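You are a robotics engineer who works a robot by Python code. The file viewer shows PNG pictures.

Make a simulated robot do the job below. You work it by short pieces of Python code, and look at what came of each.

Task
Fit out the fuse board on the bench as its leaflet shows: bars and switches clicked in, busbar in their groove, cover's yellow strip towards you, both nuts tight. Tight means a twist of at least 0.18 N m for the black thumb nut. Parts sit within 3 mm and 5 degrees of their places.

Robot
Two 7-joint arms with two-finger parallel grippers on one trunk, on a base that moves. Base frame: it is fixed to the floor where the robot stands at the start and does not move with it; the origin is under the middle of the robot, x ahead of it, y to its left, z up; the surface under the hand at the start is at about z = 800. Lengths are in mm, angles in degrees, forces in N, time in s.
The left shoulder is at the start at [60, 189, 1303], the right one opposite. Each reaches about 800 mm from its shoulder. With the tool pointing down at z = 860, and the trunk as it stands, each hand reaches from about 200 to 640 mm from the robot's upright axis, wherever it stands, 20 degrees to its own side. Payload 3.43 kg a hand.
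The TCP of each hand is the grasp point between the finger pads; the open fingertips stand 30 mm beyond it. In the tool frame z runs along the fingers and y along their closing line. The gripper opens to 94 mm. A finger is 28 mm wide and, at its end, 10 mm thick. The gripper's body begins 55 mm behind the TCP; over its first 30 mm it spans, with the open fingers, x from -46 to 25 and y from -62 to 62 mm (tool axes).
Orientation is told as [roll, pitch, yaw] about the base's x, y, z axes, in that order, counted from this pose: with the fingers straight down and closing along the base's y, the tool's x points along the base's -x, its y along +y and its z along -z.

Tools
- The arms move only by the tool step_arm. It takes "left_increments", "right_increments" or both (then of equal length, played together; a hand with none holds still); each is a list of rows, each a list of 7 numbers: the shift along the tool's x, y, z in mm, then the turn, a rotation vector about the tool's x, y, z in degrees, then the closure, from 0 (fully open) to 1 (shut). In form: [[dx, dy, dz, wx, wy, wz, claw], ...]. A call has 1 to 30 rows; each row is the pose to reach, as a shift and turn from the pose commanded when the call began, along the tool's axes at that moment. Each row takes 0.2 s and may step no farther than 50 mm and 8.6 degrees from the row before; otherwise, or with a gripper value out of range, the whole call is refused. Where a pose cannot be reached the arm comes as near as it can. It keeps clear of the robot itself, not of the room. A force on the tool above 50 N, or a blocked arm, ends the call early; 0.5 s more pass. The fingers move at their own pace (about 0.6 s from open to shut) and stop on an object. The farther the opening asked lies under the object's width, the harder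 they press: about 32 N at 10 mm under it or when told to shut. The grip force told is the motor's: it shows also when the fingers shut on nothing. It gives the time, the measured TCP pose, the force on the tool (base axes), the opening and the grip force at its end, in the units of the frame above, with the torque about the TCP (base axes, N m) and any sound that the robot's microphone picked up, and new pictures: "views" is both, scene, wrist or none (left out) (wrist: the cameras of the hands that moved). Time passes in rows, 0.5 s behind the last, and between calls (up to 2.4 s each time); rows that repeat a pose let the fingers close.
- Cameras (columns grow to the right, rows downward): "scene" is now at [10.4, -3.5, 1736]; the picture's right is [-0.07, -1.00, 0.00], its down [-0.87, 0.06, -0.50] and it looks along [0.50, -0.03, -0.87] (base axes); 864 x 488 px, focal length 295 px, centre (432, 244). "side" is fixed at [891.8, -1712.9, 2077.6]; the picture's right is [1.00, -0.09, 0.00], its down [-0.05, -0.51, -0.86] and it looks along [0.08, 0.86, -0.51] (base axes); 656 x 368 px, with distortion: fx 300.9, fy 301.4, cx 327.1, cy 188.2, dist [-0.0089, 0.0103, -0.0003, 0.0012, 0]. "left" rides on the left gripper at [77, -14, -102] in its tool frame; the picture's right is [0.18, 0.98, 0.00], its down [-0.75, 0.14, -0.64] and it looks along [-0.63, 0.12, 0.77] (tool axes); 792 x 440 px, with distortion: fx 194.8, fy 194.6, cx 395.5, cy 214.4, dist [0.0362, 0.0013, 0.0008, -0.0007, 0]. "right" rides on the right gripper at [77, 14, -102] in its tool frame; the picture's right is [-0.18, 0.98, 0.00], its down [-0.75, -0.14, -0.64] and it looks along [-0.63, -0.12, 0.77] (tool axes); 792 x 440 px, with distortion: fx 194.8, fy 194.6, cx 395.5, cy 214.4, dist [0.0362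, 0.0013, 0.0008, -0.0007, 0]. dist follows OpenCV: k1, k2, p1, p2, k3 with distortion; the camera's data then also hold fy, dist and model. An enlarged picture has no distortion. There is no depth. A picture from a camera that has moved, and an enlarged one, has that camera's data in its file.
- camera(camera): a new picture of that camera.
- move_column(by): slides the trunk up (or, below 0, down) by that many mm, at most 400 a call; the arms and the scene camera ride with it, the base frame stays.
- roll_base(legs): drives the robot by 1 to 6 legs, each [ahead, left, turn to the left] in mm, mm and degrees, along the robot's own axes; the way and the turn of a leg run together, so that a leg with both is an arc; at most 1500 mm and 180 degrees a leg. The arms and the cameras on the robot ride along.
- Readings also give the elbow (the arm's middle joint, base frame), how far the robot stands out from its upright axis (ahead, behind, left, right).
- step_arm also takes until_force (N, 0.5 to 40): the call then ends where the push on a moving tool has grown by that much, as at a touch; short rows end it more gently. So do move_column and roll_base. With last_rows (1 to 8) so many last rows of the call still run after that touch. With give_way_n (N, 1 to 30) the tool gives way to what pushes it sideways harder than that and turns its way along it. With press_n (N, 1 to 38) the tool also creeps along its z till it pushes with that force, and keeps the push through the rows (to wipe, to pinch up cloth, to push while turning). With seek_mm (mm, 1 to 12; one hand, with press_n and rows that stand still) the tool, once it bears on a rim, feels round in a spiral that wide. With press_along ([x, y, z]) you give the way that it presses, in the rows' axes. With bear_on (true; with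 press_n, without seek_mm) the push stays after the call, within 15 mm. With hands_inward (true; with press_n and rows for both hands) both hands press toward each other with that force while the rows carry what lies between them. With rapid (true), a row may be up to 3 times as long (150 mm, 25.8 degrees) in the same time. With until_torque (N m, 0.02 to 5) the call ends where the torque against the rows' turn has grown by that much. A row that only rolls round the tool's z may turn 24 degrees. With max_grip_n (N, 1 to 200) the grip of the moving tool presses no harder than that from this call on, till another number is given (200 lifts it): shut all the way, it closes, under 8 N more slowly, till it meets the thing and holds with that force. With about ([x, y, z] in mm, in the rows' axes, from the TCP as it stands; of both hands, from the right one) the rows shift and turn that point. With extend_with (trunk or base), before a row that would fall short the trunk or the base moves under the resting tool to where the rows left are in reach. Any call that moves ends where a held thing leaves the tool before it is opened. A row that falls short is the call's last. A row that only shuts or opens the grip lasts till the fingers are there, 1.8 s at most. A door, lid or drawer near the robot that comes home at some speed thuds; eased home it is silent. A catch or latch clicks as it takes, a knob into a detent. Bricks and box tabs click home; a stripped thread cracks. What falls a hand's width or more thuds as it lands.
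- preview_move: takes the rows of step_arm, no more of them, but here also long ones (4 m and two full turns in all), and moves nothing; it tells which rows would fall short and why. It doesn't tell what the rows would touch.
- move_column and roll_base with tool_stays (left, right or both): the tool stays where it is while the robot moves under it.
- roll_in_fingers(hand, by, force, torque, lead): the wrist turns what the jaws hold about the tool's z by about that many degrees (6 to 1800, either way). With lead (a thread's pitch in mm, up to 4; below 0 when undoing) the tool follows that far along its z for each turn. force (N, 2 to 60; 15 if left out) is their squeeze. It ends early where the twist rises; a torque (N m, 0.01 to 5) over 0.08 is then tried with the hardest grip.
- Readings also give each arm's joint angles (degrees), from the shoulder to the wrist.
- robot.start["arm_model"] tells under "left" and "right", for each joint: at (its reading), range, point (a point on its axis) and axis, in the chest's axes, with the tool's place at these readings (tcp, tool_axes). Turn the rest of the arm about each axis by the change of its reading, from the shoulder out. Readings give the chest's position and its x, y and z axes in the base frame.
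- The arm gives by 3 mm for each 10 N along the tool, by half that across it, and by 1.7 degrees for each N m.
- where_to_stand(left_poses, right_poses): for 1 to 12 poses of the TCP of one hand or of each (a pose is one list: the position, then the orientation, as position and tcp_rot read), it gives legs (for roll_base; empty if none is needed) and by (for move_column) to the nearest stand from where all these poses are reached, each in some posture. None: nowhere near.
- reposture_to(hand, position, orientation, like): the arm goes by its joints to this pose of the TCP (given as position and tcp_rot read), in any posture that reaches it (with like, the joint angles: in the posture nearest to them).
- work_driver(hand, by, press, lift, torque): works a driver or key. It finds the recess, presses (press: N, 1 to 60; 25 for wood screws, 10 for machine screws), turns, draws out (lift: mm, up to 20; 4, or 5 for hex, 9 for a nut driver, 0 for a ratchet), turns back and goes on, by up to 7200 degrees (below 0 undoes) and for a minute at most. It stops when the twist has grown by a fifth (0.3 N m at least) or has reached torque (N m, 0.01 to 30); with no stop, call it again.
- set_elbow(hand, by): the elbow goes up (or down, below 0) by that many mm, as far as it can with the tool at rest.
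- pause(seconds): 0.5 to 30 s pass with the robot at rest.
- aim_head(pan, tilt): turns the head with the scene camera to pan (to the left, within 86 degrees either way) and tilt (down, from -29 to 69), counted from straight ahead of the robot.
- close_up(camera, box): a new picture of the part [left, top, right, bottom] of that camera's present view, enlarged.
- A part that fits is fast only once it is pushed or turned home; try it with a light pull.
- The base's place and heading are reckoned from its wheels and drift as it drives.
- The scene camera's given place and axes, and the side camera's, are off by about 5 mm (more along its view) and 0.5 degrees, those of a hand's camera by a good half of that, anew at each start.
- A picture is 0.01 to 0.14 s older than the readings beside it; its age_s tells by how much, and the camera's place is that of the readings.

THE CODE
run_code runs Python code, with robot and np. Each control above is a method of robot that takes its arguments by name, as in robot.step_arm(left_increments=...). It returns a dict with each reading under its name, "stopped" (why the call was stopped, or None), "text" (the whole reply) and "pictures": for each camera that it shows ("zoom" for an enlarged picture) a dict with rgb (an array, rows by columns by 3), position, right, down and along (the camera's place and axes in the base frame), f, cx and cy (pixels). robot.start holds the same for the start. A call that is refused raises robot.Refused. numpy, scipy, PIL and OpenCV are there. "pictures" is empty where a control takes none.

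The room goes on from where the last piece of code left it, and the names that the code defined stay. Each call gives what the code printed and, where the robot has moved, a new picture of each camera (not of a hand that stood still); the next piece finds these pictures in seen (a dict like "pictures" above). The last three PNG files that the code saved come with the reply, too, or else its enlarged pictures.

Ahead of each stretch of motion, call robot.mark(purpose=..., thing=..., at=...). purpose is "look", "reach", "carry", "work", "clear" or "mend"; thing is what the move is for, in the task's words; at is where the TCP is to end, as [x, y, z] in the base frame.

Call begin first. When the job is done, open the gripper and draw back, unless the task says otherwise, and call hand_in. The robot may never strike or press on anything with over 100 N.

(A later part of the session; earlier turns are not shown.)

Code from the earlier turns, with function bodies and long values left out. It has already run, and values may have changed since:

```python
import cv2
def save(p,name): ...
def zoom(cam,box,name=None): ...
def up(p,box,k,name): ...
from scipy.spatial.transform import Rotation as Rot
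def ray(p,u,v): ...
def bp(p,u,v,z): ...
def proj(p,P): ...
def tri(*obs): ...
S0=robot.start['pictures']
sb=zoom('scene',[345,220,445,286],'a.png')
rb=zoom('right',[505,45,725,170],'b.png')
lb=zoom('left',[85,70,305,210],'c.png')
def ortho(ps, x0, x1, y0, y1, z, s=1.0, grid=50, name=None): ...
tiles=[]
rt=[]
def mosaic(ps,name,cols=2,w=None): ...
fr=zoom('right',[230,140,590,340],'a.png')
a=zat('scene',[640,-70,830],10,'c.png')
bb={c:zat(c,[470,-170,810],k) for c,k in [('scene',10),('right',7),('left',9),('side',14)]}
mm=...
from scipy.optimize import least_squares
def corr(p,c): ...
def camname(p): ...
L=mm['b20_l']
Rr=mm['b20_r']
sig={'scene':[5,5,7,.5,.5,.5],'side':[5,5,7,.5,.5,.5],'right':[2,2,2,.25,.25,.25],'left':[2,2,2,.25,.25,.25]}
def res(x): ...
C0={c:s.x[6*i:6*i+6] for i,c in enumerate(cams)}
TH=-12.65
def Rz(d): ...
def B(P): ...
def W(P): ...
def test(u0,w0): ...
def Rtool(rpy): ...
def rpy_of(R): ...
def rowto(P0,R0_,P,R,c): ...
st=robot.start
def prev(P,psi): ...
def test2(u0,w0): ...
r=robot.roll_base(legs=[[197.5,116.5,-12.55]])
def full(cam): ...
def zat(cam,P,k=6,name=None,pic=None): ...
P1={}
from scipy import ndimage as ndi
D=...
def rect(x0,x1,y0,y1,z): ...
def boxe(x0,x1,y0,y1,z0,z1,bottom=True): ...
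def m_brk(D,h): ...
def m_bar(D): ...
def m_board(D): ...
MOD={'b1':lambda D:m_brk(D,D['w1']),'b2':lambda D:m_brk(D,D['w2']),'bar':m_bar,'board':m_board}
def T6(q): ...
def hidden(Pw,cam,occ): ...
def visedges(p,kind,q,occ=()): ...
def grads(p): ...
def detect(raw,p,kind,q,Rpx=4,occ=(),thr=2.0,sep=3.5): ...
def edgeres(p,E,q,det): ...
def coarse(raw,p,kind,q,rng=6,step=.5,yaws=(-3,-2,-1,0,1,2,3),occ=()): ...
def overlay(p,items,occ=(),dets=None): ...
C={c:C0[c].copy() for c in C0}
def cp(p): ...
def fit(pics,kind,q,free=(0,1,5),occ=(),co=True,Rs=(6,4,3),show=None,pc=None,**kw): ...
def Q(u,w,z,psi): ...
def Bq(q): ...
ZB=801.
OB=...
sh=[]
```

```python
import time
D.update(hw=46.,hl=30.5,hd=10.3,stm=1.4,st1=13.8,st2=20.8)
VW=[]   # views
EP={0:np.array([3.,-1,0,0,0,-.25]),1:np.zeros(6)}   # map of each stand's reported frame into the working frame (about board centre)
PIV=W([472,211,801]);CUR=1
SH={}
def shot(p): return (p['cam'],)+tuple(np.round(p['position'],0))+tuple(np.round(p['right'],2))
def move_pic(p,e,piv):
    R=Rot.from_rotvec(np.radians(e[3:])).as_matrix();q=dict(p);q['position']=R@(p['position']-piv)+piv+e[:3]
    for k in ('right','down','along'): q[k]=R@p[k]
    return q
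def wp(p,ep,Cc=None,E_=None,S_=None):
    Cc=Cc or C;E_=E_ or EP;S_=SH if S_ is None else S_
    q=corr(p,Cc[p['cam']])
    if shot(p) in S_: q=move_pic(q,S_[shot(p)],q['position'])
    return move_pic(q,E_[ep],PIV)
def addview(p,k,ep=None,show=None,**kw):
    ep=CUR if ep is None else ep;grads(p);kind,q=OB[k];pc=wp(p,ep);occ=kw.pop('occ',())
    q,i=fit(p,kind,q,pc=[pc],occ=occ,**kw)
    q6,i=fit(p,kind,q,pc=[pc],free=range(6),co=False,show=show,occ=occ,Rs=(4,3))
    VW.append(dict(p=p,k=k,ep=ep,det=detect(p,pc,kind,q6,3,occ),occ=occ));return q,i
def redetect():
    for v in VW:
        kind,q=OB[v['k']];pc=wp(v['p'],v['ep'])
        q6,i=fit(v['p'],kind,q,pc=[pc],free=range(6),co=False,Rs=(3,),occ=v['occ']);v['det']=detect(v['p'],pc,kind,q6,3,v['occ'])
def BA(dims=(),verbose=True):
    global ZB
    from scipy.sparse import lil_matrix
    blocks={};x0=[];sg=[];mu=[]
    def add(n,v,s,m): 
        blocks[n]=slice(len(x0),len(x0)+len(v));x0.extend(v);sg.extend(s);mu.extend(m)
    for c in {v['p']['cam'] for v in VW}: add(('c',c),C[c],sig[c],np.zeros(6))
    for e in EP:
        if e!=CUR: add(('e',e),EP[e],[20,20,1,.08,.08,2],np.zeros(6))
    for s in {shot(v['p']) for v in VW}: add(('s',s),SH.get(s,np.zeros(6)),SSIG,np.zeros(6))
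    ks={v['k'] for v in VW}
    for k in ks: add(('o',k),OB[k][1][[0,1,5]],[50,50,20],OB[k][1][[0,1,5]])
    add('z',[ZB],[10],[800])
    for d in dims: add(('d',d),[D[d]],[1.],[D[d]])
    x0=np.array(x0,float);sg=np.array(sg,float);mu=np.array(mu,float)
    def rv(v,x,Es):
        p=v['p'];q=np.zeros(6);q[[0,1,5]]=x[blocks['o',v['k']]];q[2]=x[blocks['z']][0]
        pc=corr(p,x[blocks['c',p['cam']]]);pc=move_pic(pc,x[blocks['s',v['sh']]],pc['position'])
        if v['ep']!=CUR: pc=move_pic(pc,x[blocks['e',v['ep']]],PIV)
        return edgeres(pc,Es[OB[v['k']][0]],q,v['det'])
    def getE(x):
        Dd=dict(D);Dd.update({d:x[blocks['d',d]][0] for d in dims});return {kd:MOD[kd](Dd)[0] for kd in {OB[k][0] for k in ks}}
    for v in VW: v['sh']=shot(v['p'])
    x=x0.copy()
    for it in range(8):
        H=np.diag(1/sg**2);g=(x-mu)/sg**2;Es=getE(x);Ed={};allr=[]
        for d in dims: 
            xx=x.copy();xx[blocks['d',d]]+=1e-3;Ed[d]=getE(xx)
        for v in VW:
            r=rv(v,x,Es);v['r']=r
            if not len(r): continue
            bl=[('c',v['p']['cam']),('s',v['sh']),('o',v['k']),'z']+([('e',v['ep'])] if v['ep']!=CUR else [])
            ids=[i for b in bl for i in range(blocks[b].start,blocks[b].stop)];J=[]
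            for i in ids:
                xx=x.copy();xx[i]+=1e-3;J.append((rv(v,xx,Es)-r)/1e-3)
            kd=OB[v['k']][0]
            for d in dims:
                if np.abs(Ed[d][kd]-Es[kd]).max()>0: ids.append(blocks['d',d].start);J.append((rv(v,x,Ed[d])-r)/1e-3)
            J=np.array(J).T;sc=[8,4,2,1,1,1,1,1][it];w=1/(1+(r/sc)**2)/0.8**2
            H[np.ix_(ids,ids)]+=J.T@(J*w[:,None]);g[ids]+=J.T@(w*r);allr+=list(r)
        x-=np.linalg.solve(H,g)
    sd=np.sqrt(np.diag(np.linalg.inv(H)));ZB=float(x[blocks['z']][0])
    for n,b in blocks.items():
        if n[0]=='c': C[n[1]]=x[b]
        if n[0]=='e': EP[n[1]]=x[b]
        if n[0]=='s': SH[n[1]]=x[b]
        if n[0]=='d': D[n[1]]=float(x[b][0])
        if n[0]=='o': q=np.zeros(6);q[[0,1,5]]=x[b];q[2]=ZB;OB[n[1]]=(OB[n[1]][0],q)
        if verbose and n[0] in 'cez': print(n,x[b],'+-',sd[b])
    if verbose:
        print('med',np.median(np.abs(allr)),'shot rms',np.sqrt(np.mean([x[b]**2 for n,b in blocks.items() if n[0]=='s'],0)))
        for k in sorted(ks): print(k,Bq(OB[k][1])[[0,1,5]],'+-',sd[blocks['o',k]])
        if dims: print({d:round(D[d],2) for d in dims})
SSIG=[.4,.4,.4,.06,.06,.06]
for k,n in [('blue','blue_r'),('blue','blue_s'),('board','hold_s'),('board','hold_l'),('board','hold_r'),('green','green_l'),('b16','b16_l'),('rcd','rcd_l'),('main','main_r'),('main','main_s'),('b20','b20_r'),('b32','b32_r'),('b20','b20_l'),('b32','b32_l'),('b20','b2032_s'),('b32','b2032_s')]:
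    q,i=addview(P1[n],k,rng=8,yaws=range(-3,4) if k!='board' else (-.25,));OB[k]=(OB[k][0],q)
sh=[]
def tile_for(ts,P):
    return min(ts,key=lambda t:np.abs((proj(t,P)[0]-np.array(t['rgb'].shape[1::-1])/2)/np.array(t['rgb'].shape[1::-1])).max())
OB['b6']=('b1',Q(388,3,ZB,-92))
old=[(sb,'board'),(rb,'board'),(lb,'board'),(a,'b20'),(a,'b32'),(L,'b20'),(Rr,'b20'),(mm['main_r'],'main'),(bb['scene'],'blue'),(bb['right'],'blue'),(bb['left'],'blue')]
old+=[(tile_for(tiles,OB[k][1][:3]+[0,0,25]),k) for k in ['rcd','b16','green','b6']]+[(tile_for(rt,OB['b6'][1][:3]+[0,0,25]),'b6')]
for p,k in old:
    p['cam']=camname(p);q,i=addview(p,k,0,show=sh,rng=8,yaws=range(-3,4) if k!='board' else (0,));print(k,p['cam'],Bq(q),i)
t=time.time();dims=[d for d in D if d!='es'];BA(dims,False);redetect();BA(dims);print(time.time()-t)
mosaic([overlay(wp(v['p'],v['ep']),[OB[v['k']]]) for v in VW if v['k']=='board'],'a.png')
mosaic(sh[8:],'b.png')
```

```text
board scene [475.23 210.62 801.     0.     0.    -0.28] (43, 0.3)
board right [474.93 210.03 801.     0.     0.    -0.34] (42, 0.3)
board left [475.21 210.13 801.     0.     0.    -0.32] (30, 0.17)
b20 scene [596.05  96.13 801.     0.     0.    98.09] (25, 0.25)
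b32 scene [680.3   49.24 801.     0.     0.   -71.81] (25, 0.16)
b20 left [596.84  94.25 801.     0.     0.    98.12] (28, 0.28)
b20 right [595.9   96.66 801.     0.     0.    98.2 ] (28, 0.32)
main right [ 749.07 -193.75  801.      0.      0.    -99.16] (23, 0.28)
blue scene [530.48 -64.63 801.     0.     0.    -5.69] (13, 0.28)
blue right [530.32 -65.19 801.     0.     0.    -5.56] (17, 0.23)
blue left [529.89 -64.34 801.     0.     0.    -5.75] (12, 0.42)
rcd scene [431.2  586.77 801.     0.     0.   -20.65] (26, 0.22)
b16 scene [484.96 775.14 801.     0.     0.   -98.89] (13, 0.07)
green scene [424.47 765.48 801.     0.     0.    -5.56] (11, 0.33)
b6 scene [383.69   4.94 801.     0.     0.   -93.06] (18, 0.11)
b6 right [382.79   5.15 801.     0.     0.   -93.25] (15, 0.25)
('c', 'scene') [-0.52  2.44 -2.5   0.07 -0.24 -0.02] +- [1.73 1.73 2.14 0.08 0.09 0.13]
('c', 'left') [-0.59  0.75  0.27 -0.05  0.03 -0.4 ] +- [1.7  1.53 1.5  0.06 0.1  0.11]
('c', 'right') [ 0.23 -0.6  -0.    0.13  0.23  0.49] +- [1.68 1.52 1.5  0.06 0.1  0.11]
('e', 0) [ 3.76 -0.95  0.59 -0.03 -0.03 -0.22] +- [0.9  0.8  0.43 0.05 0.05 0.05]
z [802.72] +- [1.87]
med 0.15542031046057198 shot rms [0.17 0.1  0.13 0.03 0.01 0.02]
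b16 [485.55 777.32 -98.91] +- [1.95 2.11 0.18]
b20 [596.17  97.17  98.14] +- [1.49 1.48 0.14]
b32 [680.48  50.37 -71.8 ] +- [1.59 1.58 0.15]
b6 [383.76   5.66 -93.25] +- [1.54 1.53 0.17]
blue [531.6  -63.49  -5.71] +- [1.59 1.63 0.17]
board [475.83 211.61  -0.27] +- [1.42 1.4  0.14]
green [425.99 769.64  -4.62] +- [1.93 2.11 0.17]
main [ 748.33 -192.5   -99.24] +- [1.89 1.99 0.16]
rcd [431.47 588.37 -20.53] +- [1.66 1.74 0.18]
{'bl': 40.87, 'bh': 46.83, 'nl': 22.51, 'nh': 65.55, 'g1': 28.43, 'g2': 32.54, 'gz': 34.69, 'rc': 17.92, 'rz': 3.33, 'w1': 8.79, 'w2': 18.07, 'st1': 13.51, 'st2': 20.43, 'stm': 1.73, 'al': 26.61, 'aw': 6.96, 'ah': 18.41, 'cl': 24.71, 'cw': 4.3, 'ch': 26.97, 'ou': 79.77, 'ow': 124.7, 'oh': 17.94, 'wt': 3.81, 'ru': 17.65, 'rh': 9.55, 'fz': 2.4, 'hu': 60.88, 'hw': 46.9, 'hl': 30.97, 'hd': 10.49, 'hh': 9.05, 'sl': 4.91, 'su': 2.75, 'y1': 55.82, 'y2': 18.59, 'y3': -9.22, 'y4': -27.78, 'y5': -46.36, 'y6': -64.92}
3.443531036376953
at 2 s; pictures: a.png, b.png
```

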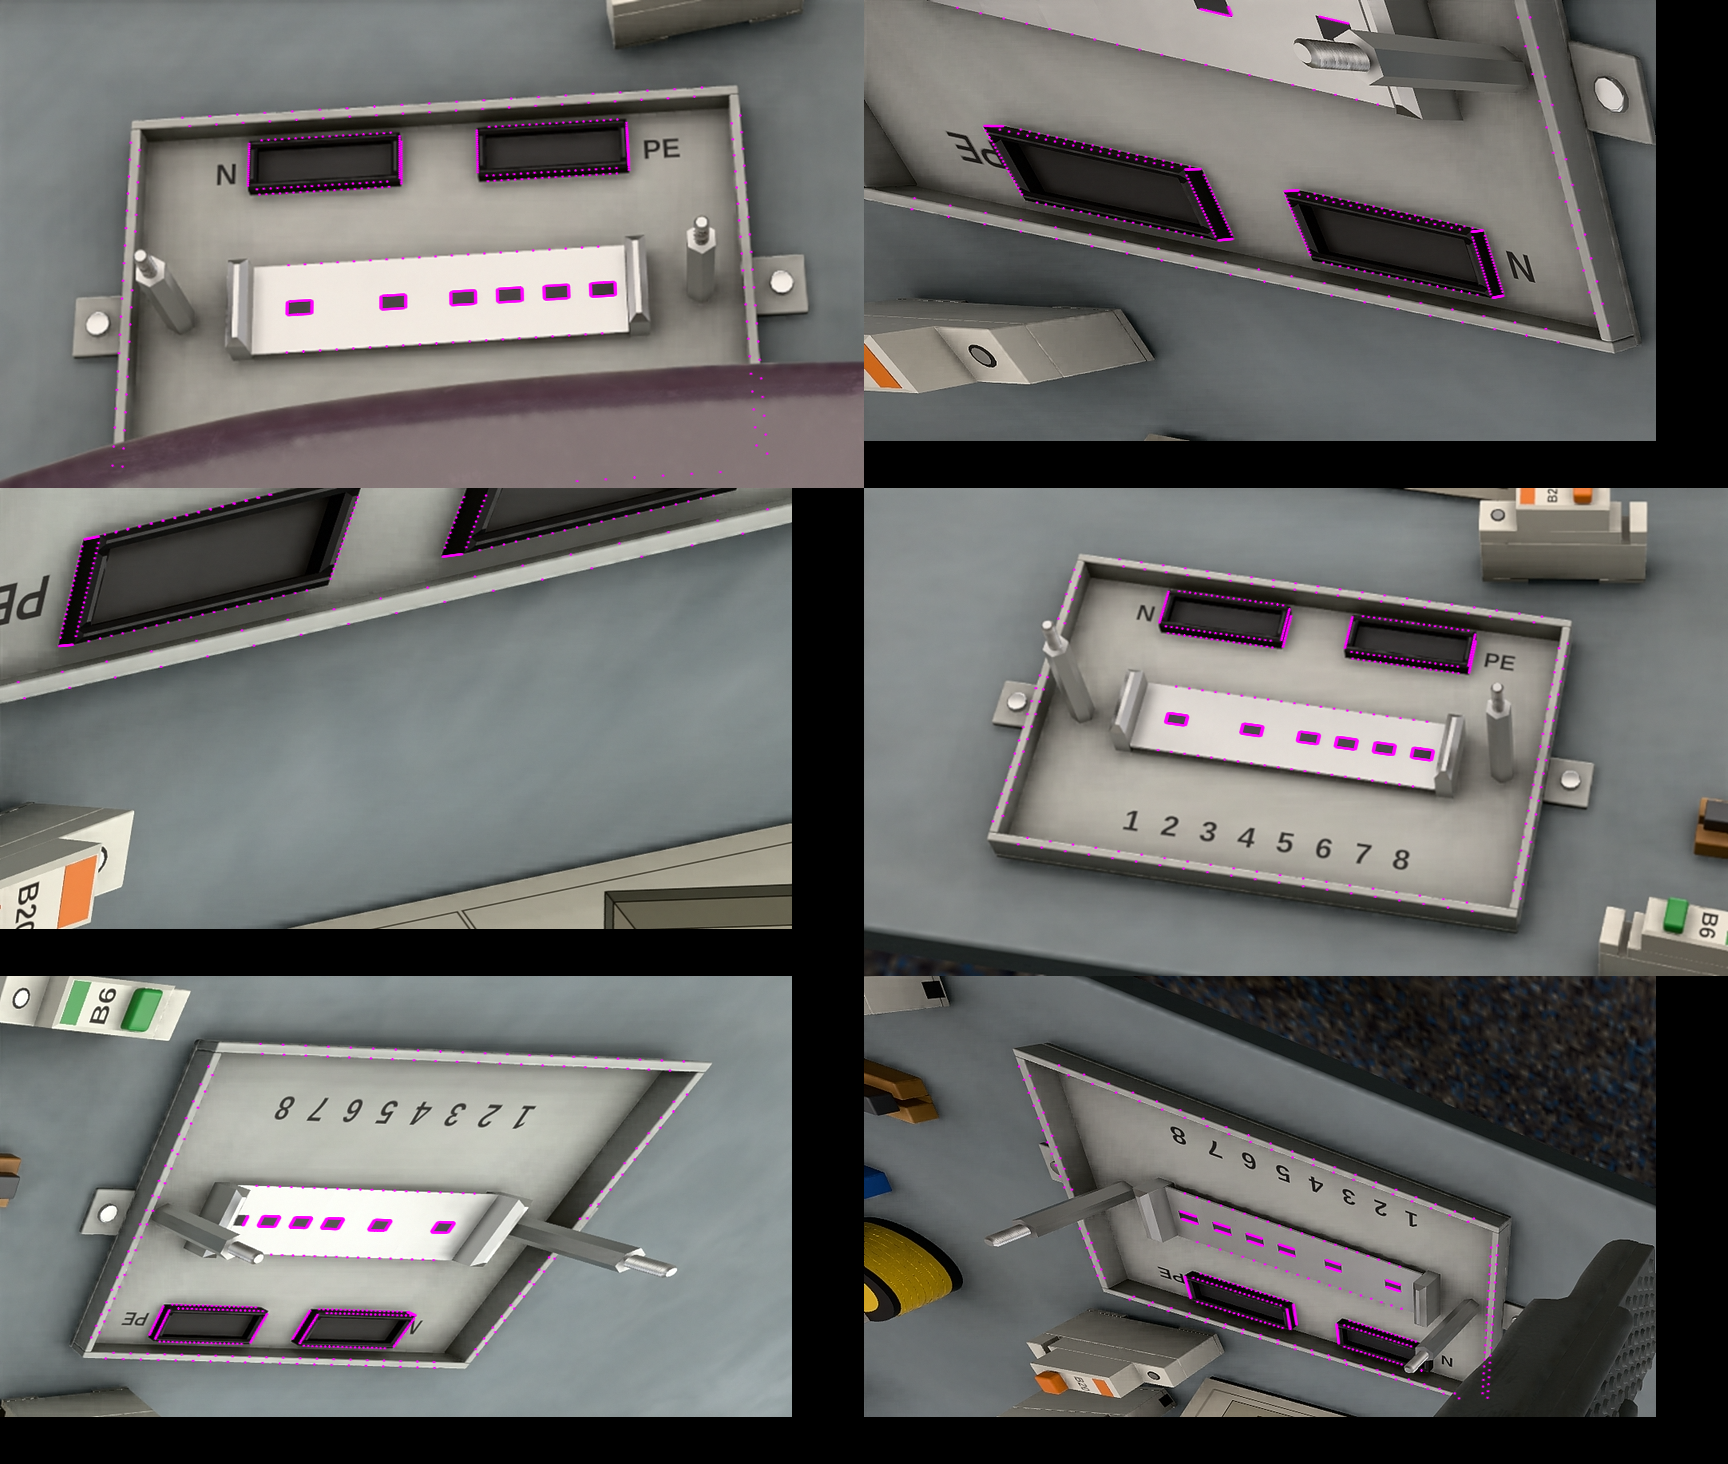

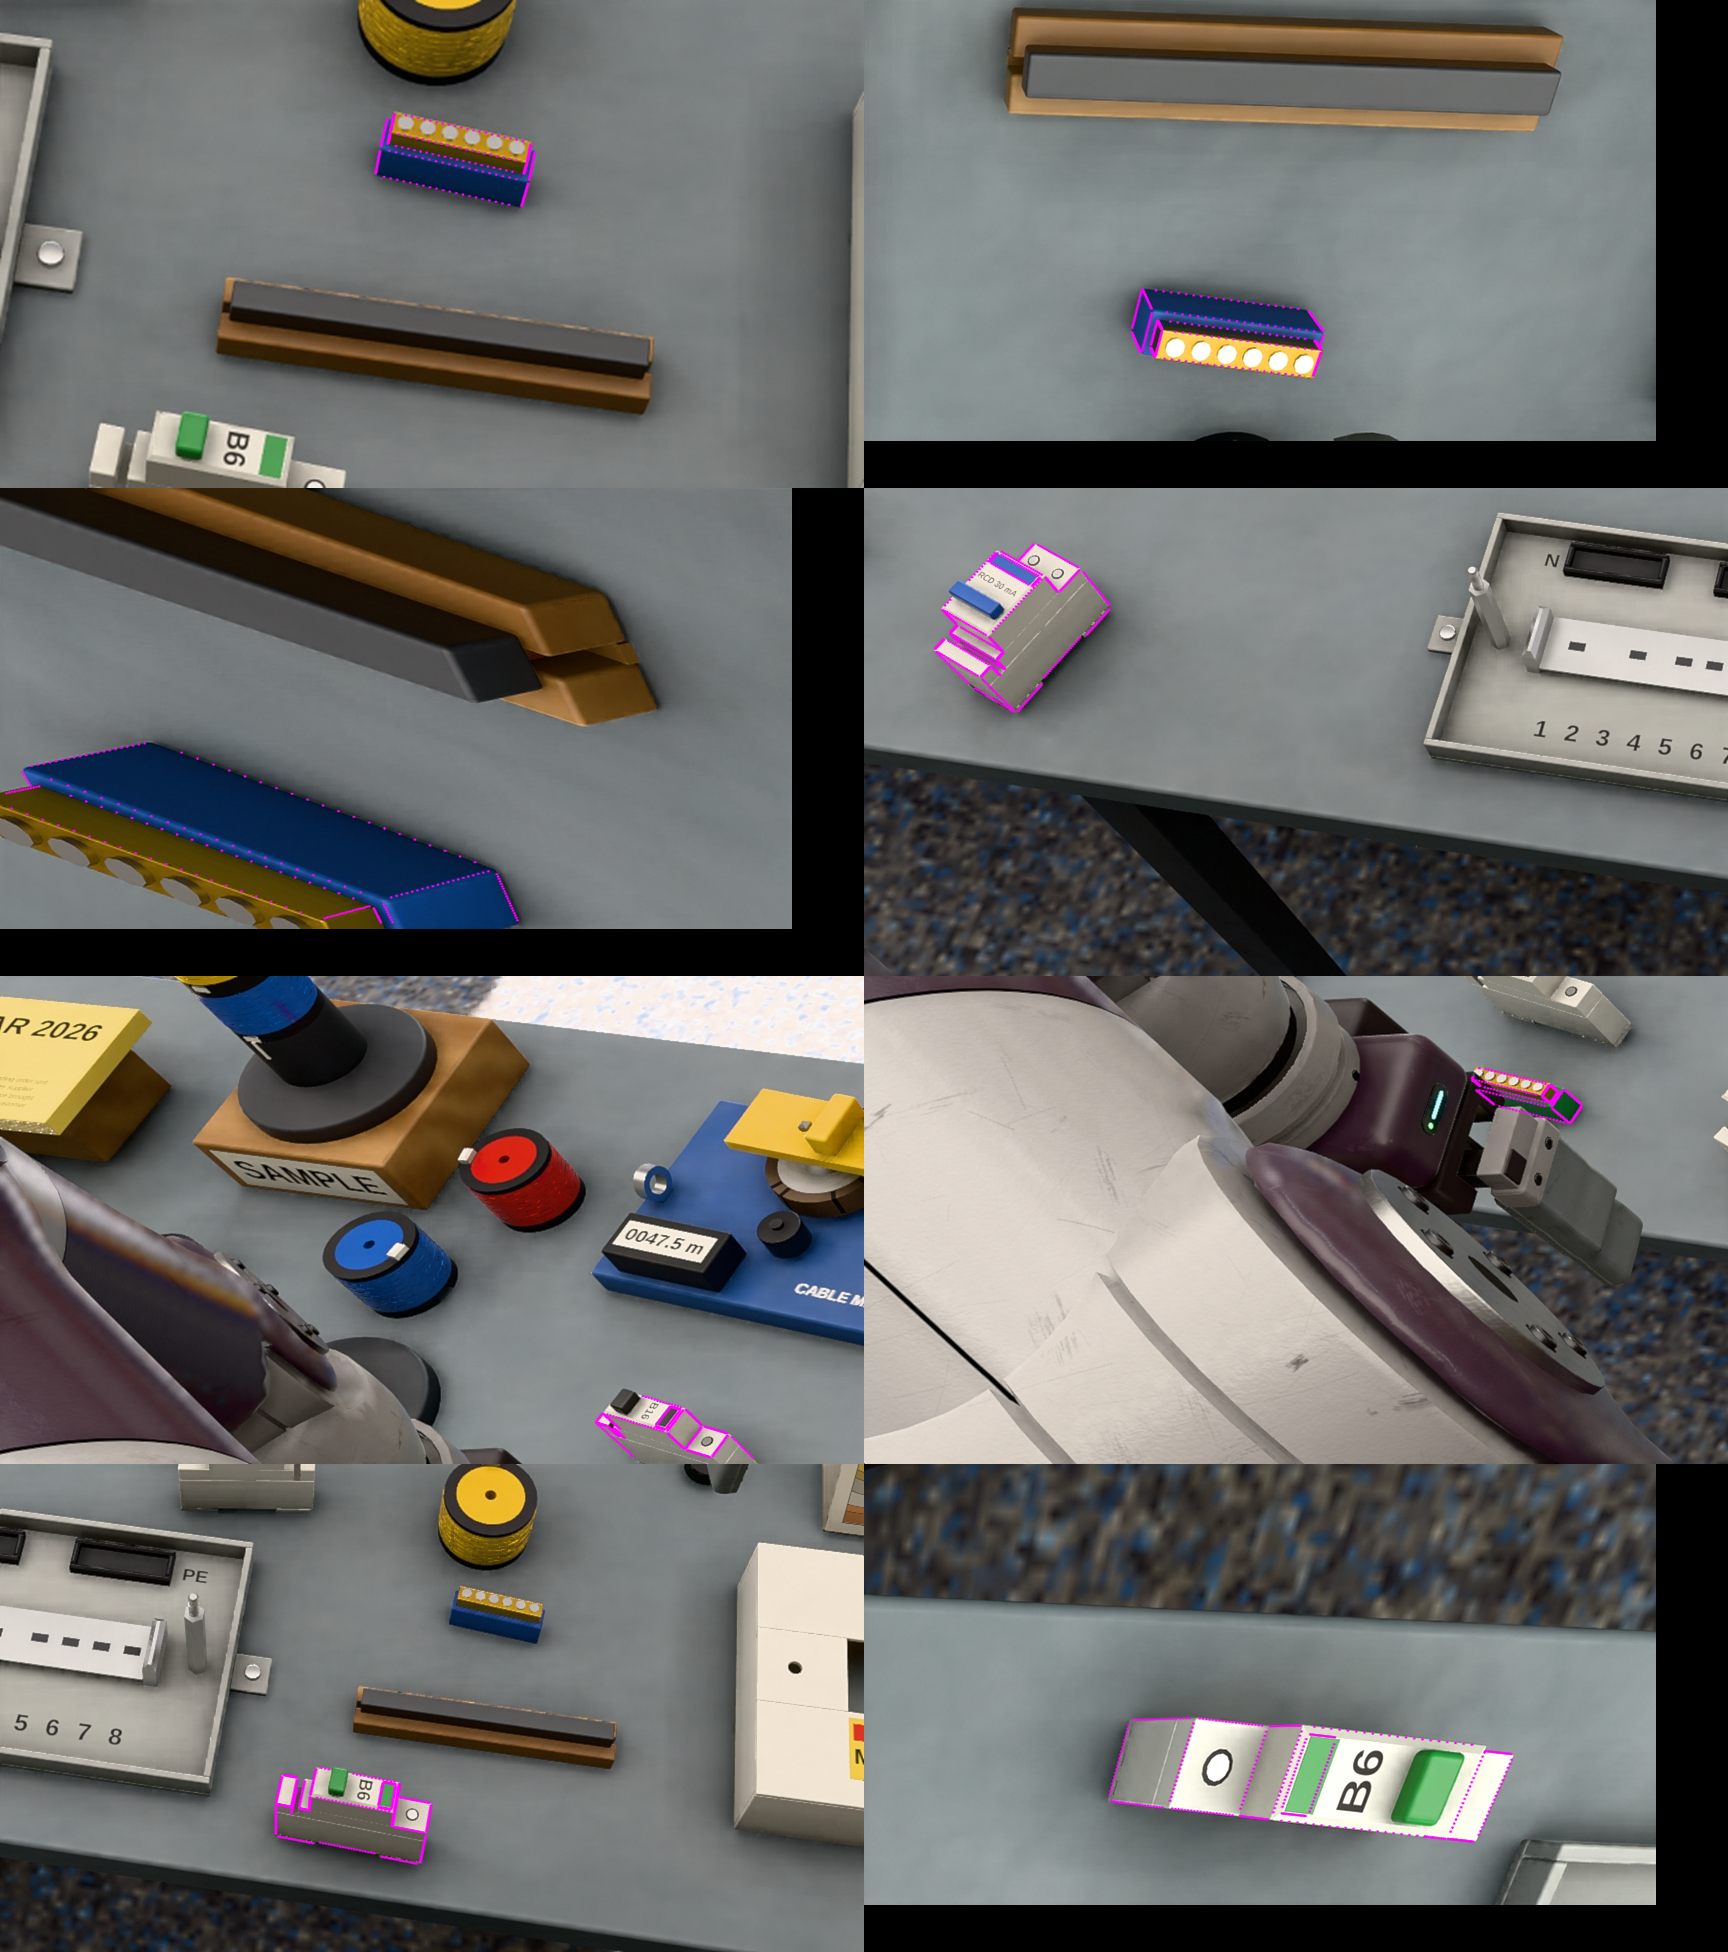

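```python
ST=dict(r)
def upd(r):
    ST.update({k:v for k,v in r.items() if k!='pictures'});return r
def pose(h): return np.array(ST[h+'_position'],float),Rtool(ST[h+'_tcp_rot'])
def RT(psi): return Rtool([0,0,psi+TH])
def cl(mm): return float(np.clip(1-mm/94.,0,1))
CL={'left':0.,'right':0.}
def plan(h,wps,v=42.,w=7.8,blend=25.,claw=None,cwin=(0,.8),vend=.3,start=None):
    P0,R0_=start or pose(h);K=[np.zeros(6)];Rp=R0_
    for P,R in wps:
        R=Rp if R is None else R;Rp=R
        rv=np.degrees(Rot.from_matrix(R0_.T@R).as_rotvec());n=np.linalg.norm(rv)
        if n>1 and np.linalg.norm(rv*(1-360/n)-K[-1][3:])<np.linalg.norm(rv-K[-1][3:]): rv=rv*(1-360/n)
        K.append(np.r_[R0_.T@(np.array(P)-P0),rv])
    K=np.array(K);met=lambda d:np.maximum(np.linalg.norm(d[:,:3],axis=1),np.linalg.norm(d[:,3:],axis=1)*v/w)
    s=np.r_[0,np.cumsum(met(np.diff(K,axis=0))+1e-6)];N=600;ss=np.linspace(0,s[-1],N)
    Xs=np.stack([np.interp(ss,s,K[:,i]) for i in range(6)],1)
    m=int(min(blend/s[-1]*N,N/3))
    if m>0 and len(wps)>1:
        Xp=np.vstack([2*Xs[0]-Xs[m:0:-1],Xs,2*Xs[-1]-Xs[-2:-m-2:-1]]);Xs=ndi.uniform_filter1d(Xp,2*m+1,axis=0)[m:-m]
    s=np.r_[0,np.cumsum(met(np.diff(Xs,axis=0))+1e-9)]
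    vel=np.minimum(v,np.minimum(np.sqrt((.3*v)**2+2*.45*v*s),np.sqrt((vend*v*.5)**2+2*.35*v*(s[-1]-s))))
    t=np.r_[0,np.cumsum(np.diff(s)/(vel[1:]+vel[:-1])*2)];n=max(1,int(np.ceil(t[-1])))
    tt=np.linspace(0,t[-1],n+1)[1:];Y=np.stack([np.interp(tt,t,Xs[:,i]) for i in range(6)],1)
    c1=CL[h] if claw is None else claw;fr_=np.clip((np.arange(1,n+1)/n-cwin[0])/(cwin[1]-cwin[0]),0,1)
    return [list(map(float,np.r_[y,CL[h]+(c1-CL[h])*f])) for y,f in zip(Y,fr_)]
def brief(h,r):
    P,R=pose(h);known=('time_s','left_','right_','trunk','robot x','stands','chest','head')
    print(h,'t',r['time_s'],'pos',B(P),'rot',rpy_of(Rz(-TH)@R),'F',B(r[h+'_force']),'T',B(r[h+'_torque']),'open',r[h+'_opening'],'grip',r[h+'_gripper_force'],'| stop:',r['stopped'],'|',[l for l in r['text'].split('\n') if not l.startswith(known)])
def step(h,rows,**kw):
    r=upd(robot.step_arm(**{h+'_increments':rows},views='none',**kw));CL[h]=rows[-1][6];brief(h,r);return r
def go(h,wps,check=True,kw={},**pk):
    rows=plan(h,wps,**pk);assert len(rows)<=30,len(rows)
    if check:
        t=robot.preview_move(**{h+'_increments':rows})['text'];assert 'every row' in t,t
    return step(h,rows,**kw)
def mark(p,t,P): robot.mark(purpose=p,thing=t,at=[float(round(x,1)) for x in P])
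def loc(k,p):
    R,t=T6(OB[k][1] if isinstance(k,str) else k);return R@np.array(p,float)+t
psi=Bq(OB['blue'][1])[5]-90
mark('reach','blue bar',loc('blue',[0,0,49.5]))
r=go('right',[(loc('blue',[0,0,130]),RT(psi+8)),(loc('blue',[0,0,80]),RT(psi))],claw=cl(28))
print(r['text'])
pb=zat('right',loc('blue',[0,0,15]),4);pf=zat('right',pose('right')[0]+[0,0,-20],4,'b.png')
sh=[];print(fit(pb,*OB['blue'],show=sh));save(sh[0],'a.png')
```

```text
right t 6.4 pos [528.01 -63.92 885.4 ] rot [ -0.2    0.1  -95.55] F [ 0.39  0.09 -0.1 ] T [ 0.04 -0.03  0.01] open 29.1 grip 0.1 | stop: None | ["right joints allow a turn about the tool's z of: [240.0, -360.0]"]
time_s: 6.4
left_position: [638.4, 467.1, 1112.9]
left_tcp_rot: [-0.1, 0.2, -12.8]
left_force: [0.4, -0.2, 0.3]
left_torque: [0.01, 0.01, 0.0]
left_opening: 94.1
left_gripper_force: 0.1
left_joint angles: [45.0, 26.1, 20.6, 101.1, 0.0, 32.2, -45.0]
left_elbow: [488.0, 376.5, 1530.2]
right_position: [501.2, -178.0, 885.4]
right_tcp_rot: [-0.2, 0.1, -108.2]
right_force: [0.4, 0.0, -0.1]
right_torque: [0.03, -0.04, 0.01]
right_opening: 29.1
right_gripper_force: 0.1
right_joint angles: [2.5, 38.0, 64.5, 77.2, 17.5, 0.5, 75.4]
right_elbow: [463.5, -166.9, 1360.5]
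right joints allow a turn about the tool's z of: [240.0, -360.0]
trunk travel left (down, up): [-875.0, 115.0]
robot x, y, heading: [211.5, 91.9, -12.8]
stands out: [394.0, 251.0, 522.0, 258.0]
chest position: [214.7, 93.3, 1304.6]
chest axes: [[0.9752, -0.2215, -0.0014], [0.2215, 0.9752, -0.0008], [0.0016, 0.0004, 1.0]]
head pan, tilt: [-3.7, 60.2]
(array([ 509.13, -182.1 ,  802.72,    0.  ,    0.  ,  -21.41]), (1, 0.0))
at 6 s; pictures: scene, right, side, b.png, a.png
```

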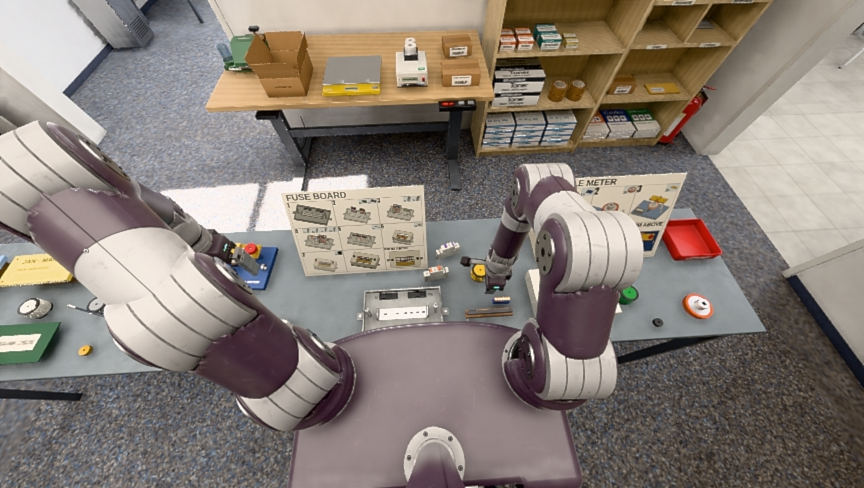

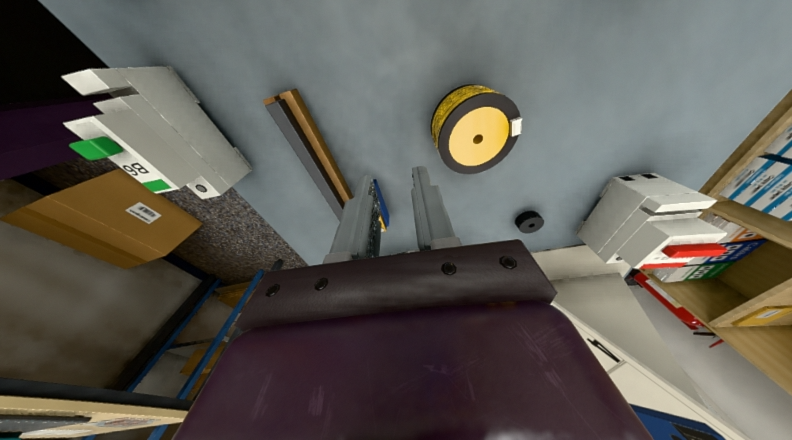

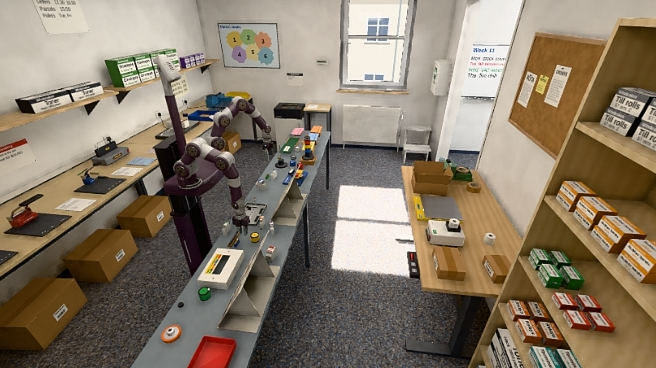

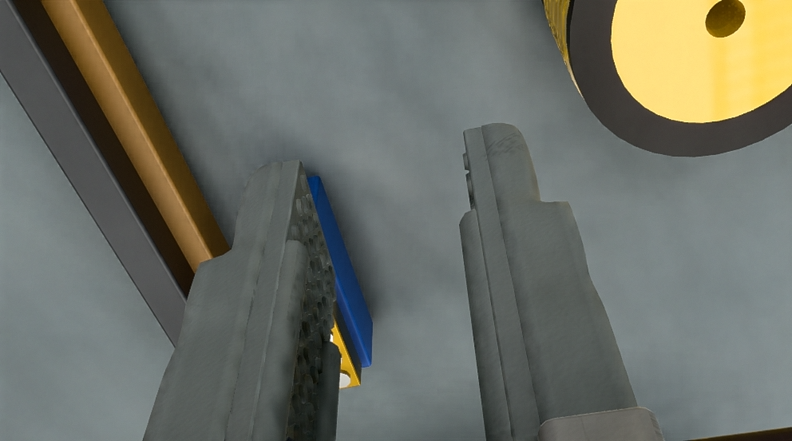

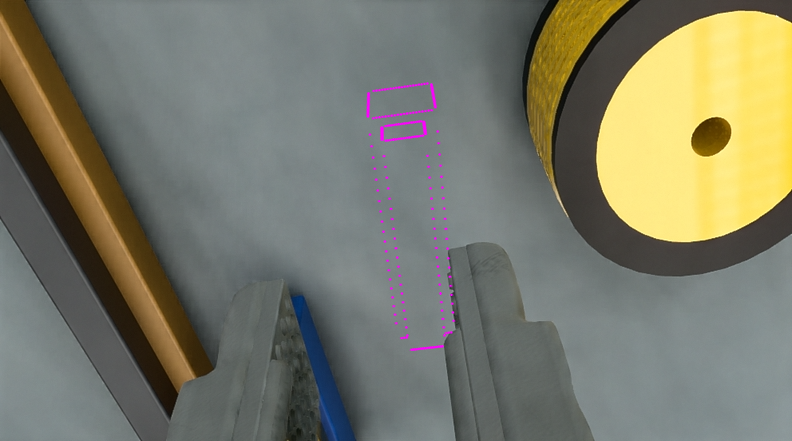

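```python
ps=zat('scene',W([510,-85,815]),8,'a.png')
print(B(bp(cp(full('scene')),502,300,828)))
pm=zat('right',loc('main',[0,0,35]),3.5);p6=zat('right',loc('b6',[0,0,35]),3)
sh=[]
for p,k in [(pm,'main'),(p6,'b6')]:
    q,i=fit(p,*OB[k],show=sh);print(k,Bq(q),Bq(OB[k][1]),i)
u,w,_=B(bp(cp(full('scene')),502,300,828))
q,i=fit(ps,'bar',Q(u,w,ZB,-5),show=sh,rng=8,yaws=range(-12,13));print(Bq(q),i);qblue=q
mosaic(sh,'b.png')
```

```text
[ 492.67 -107.2   828.  ]
main [ 746.54 -193.84  802.72    0.      0.    -99.12] [ 748.33 -192.5   802.72    0.      0.    -99.24] (29, 0.27)
b6 [381.83   3.03 802.72   0.     0.   -93.08] [383.76   5.66 802.72   0.     0.   -93.25] (28, 0.26)
[ 495.75 -107.65  802.72    0.      0.     -1.92] (13, 0.22)
at 6 s; pictures: a.png, b.png
```

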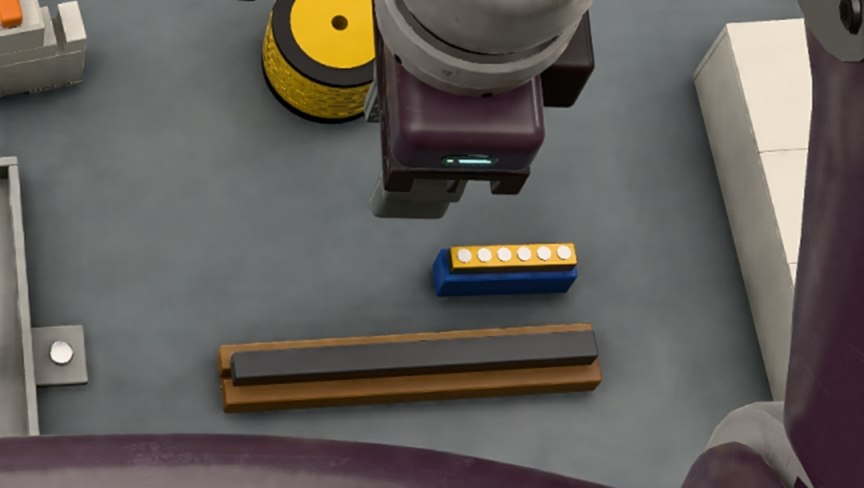

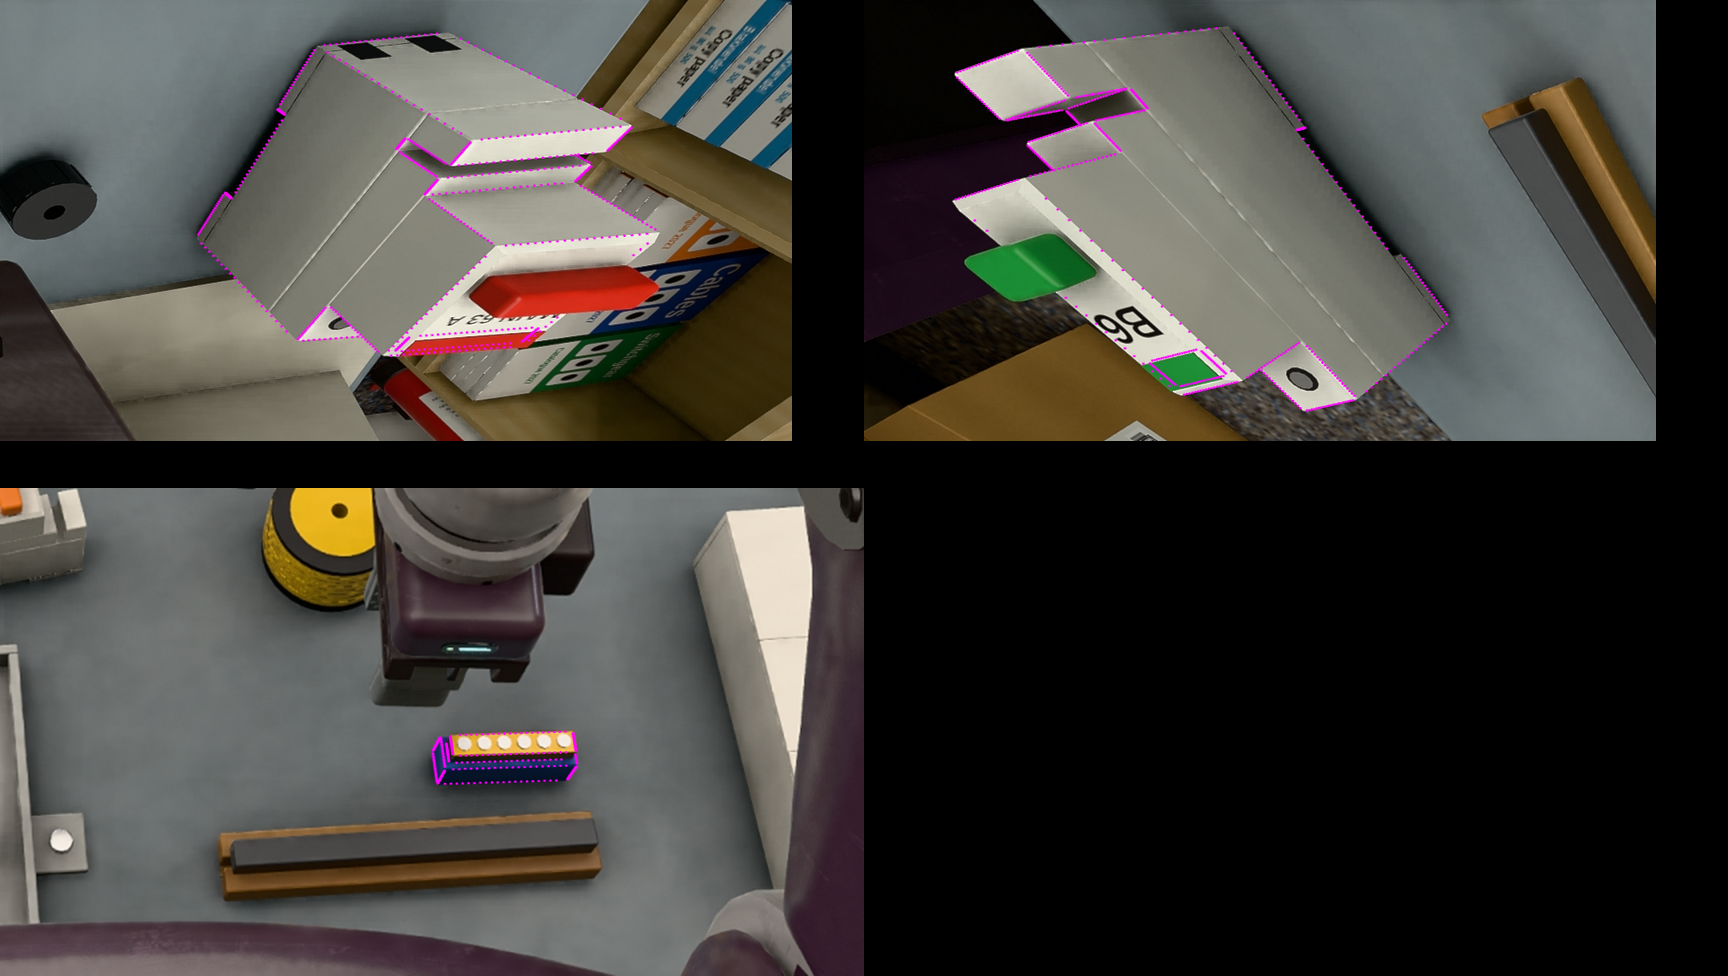

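```python
def retire(k,new):
    for v in VW:
        if v['k']==k: v['k']=new
    OB[new]=OB[k]
retire('blue','blue0');OB['blue']=('bar',qblue)
addview(ps,'blue');addview(pm,'main');addview(p6,'b6')
BA(dims)
psi=Bq(OB['blue'][1])[5]-90
mark('reach','blue bar',loc('blue',[0,0,49.5]))
r=go('right',[(loc('blue',[0,0,68]),RT(psi))],claw=cl(23),v=30)
def fingers(h,op=None):
    P,R=pose(h);o=(ST[h+'_opening'] if op is None else op)/2
    return [((R,P),np.array([(-15,15,o-1,o+12,-60,31.5),(-15,15,-o-12,-o+1,-60,31.5),(-16,16,o-1,o+17,-60,10),(-16,16,-o-17,-o+1,-60,10),(-46,27,-62,62,-140,-54)],float))]
pb=zat('right',loc('blue',[0,0,15]),5)
sh=[];q,i=fit(pb,*OB['blue'],show=sh,occ=fingers('right'));print(Bq(q),i);save(sh[0],'a.png')
```

```text
('c', 'scene') [-0.2   3.9  -3.48  0.09 -0.23  0.05] +- [1.26 1.34 1.67 0.08 0.09 0.11]
('c', 'left') [-0.46  0.09 -0.43 -0.05 -0.01 -0.35] +- [1.17 1.4  1.4  0.06 0.09 0.1 ]
('c', 'right') [-0.54 -2.   -1.09  0.11  0.21  0.6 ] +- [0.44 0.97 1.1  0.05 0.09 0.1 ]
('e', 0) [ 3.58 -0.51  0.52 -0.04 -0.04 -0.2 ] +- [0.62 0.65 0.42 0.04 0.05 0.05]
z [802.64] +- [1.52]
med 0.16134837112783657 shot rms [0.14 0.1  0.12 0.02 0.02 0.03]
b16 [484.73 777.35 -98.97] +- [1.8  1.47 0.17]
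b20 [594.71  96.76  98.08] +- [0.51 0.5  0.13]
b32 [679.01  49.89 -71.86] +- [0.48 0.51 0.14]
b6 [382.12   5.38 -93.29] +- [0.54 0.61 0.14]
blue [ 494.04 -107.94   -2.02] +- [1.48 1.52 0.3 ]
blue0 [529.96 -63.89  -5.76] +- [0.42 0.44 0.16]
board [474.45 211.37  -0.33] +- [0.72 0.65 0.12]
green [425.14 769.72  -4.68] +- [1.8  1.47 0.16]
main [ 746.64 -193.13  -99.3 ] +- [0.61 0.57 0.14]
rcd [430.41 588.35 -20.58] +- [1.43 1.18 0.16]
{'bl': 40.88, 'bh': 46.82, 'nl': 22.51, 'nh': 65.52, 'g1': 28.46, 'g2': 32.51, 'gz': 34.74, 'rc': 17.88, 'rz': 3.36, 'w1': 8.8, 'w2': 18.09, 'st1': 13.62, 'st2': 20.51, 'stm': 1.74, 'al': 26.64, 'aw': 6.97, 'ah': 18.39, 'cl': 24.73, 'cw': 4.3, 'ch': 26.96, 'ou': 79.81, 'ow': 124.75, 'oh': 17.91, 'wt': 3.81, 'ru': 17.66, 'rh': 9.51, 'fz': 2.37, 'hu': 60.91, 'hw': 46.92, 'hl': 30.99, 'hd': 10.5, 'hh': 9.02, 'sl': 4.91, 'su': 2.76, 'y1': 55.85, 'y2': 18.6, 'y3': -9.22, 'y4': -27.79, 'y5': -46.38, 'y6': -64.95}
right t 7.7 pos [ 494.21 -107.38  871.3 ] rot [  0.    -0.2  -92.25] F [-0.1  -0.02  0.2 ] T [-0.01  0.02  0.01] open 24.9 grip 0.1 | stop: None | ["right joints allow a turn about the tool's z of: [250.0, -360.0]"]
[ 494.33 -108.17  802.64    0.      0.     -2.07] (14, 0.51)
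at 8 s; pictures: scene, right, side, a.png
```

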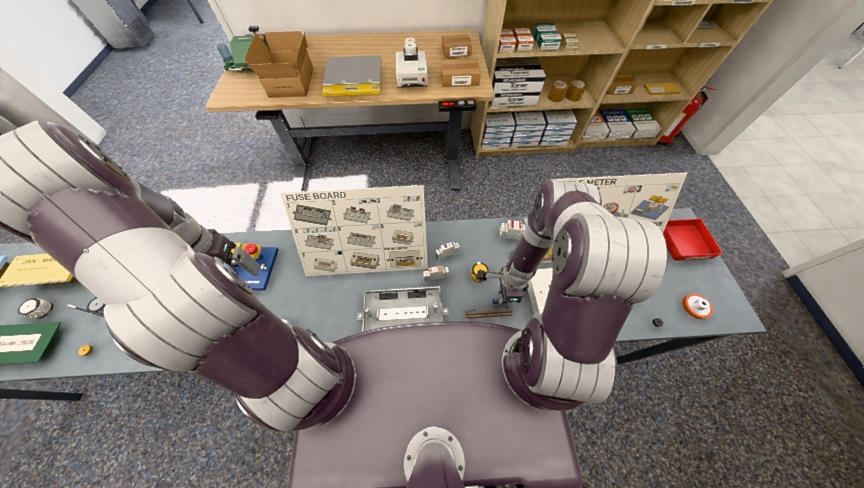

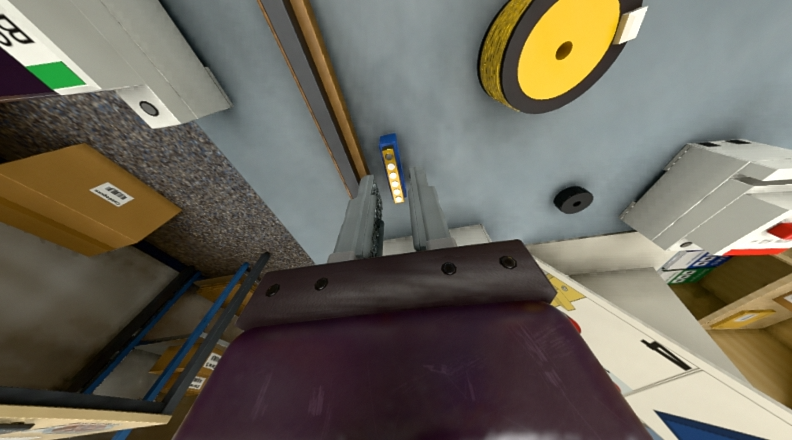

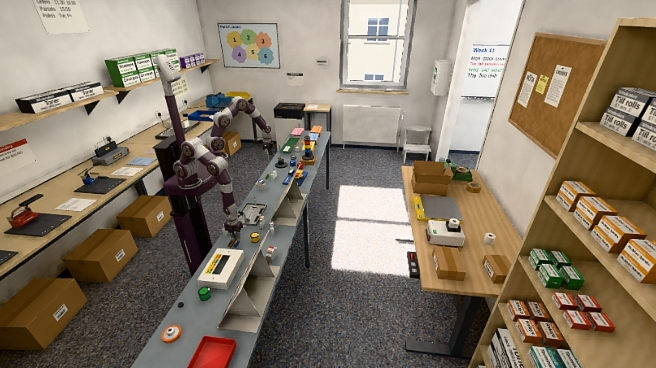

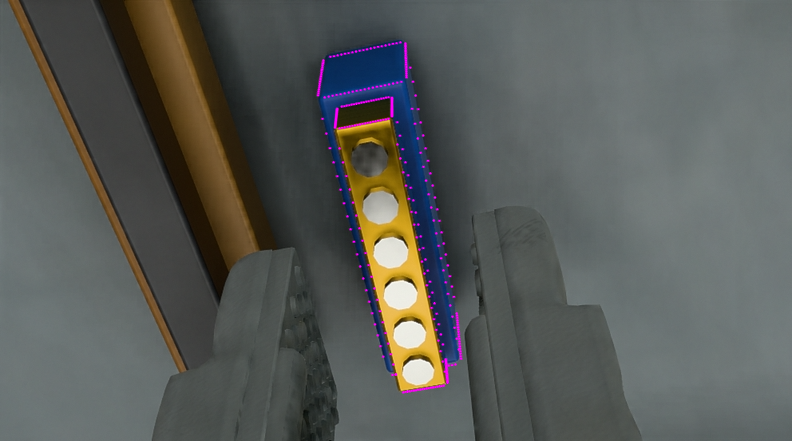

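```python
addview(pb,'blue',occ=fingers('right'))
addview(zat('right',loc('main',[0,0,35]),3.5),'main')
BA(dims)
def nomcam(h):
    p=S0[h];P=np.array(st[h+'_position']);R=Rtool(st[h+'_tcp_rot'])
    return R.T@np.stack([p['right'],p['down'],p['along']],1),R.T@(p['position']-P)
NC={h:[nomcam(h)] for h in ('left','right')}
def addnom(h,p):
    P,R=pose(h);NC[h].append((R.T@np.stack([p['right'],p['down'],p['along']],1),R.T@(p['position']-P)))
addnom('right',pb);print(NC)
def intool(p,h):
    Rc=np.mean([n[0] for n in NC[h]],0);t=np.mean([n[1] for n in NC[h]],0);q=dict(p);q['position']=t;q['right'],q['down'],q['along']=Rc.T;return corr(q,C[h])
ob=[(pb,24.9,(294,248),(472,212)),(pf,29.1,(302,160),(463,129)),(fr,94,(221,95),(503,42))]
def f(x):
    r=[]
    for p,o,l,r_ in ob:
        t=intool(p,'right');r+=list(proj(t,[x[0],x[1]-o/2-x[3],x[2]])[0]-l)+list(proj(t,[x[0],x[1]+o/2+x[3],x[2]])[0]-r_)
    return r
s=least_squares(f,[14,0,30,1]);print(s.x,s.fun)
```

```text
('c', 'scene') [-0.48  4.32 -4.63  0.1  -0.22  0.04] +- [1.22 1.33 1.61 0.07 0.08 0.11]
('c', 'left') [ 0.49 -0.14 -0.49 -0.05 -0.01 -0.35] +- [1.07 1.39 1.39 0.06 0.09 0.1 ]
('c', 'right') [-0.78 -2.13 -1.35  0.11  0.21  0.58] +- [0.4  0.95 1.1  0.04 0.08 0.1 ]
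('e', 0) [ 3.25 -0.51  0.47 -0.04 -0.03 -0.21] +- [0.6  0.63 0.42 0.04 0.05 0.05]
z [801.89] +- [1.48]
med 0.1657174656333639 shot rms [0.16 0.16 0.28 0.02 0.02 0.04]
b16 [484.4  778.53 -98.97] +- [1.78 1.34 0.17]
b20 [594.54  96.88  98.08] +- [0.48 0.46 0.13]
b32 [678.98  49.91 -71.86] +- [0.45 0.48 0.14]
b6 [381.56   5.37 -93.3 ] +- [0.49 0.55 0.14]
blue [ 494.18 -108.15   -2.06] +- [0.45 0.47 0.16]
blue0 [529.66 -64.05  -5.76] +- [0.37 0.39 0.15]
board [474.08 211.68  -0.33] +- [0.7  0.59 0.12]
green [424.71 770.9   -4.68] +- [1.79 1.34 0.15]
main [ 746.74 -193.56  -99.31] +- [0.56 0.53 0.13]
rcd [430.   589.25 -20.58] +- [1.42 1.07 0.16]
{'bl': 40.95, 'bh': 46.89, 'nl': 22.55, 'nh': 65.64, 'g1': 28.52, 'g2': 32.58, 'gz': 34.82, 'rc': 17.9, 'rz': 3.38, 'w1': 8.81, 'w2': 18.13, 'st1': 13.64, 'st2': 20.54, 'stm': 1.75, 'al': 26.65, 'aw': 6.95, 'ah': 18.37, 'cl': 24.73, 'cw': 4.3, 'ch': 27.05, 'ou': 79.94, 'ow': 124.95, 'oh': 17.94, 'wt': 3.82, 'ru': 17.69, 'rh': 9.53, 'fz': 2.37, 'hu': 61.01, 'hw': 47.0, 'hl': 31.04, 'hd': 10.51, 'hh': 9.04, 'sl': 4.92, 'su': 2.76, 'y1': 55.94, 'y2': 18.63, 'y3': -9.23, 'y4': -27.83, 'y5': -46.45, 'y6': -65.04}
{'left': [(array([[ 0.18, -0.75, -0.63],
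       [ 0.98,  0.14,  0.12],
       [ 0.  , -0.64,  0.77]]), array([  78.45,  -15.4 , -101.13]))], 'right': [(array([[-0.18, -0.75, -0.63],
       [ 0.98, -0.14, -0.12],
       [ 0.  , -0.64,  0.77]]), array([  78.28,   13.88, -101.74])), (array([[-0.19, -0.75, -0.63],
       [ 0.98, -0.14, -0.12],
       [ 0.  , -0.64,  0.77]]), array([  75.66,   15.37, -100.26]))]}
[13.21 -0.42 30.64  0.84] [ 0.82 -1.74 -0.13  2.39 -1.7  -1.03  0.85  0.53 -0.1  -1.51  0.04  0.7 ]
at 8 s; pictures: 244_zoom.png
```

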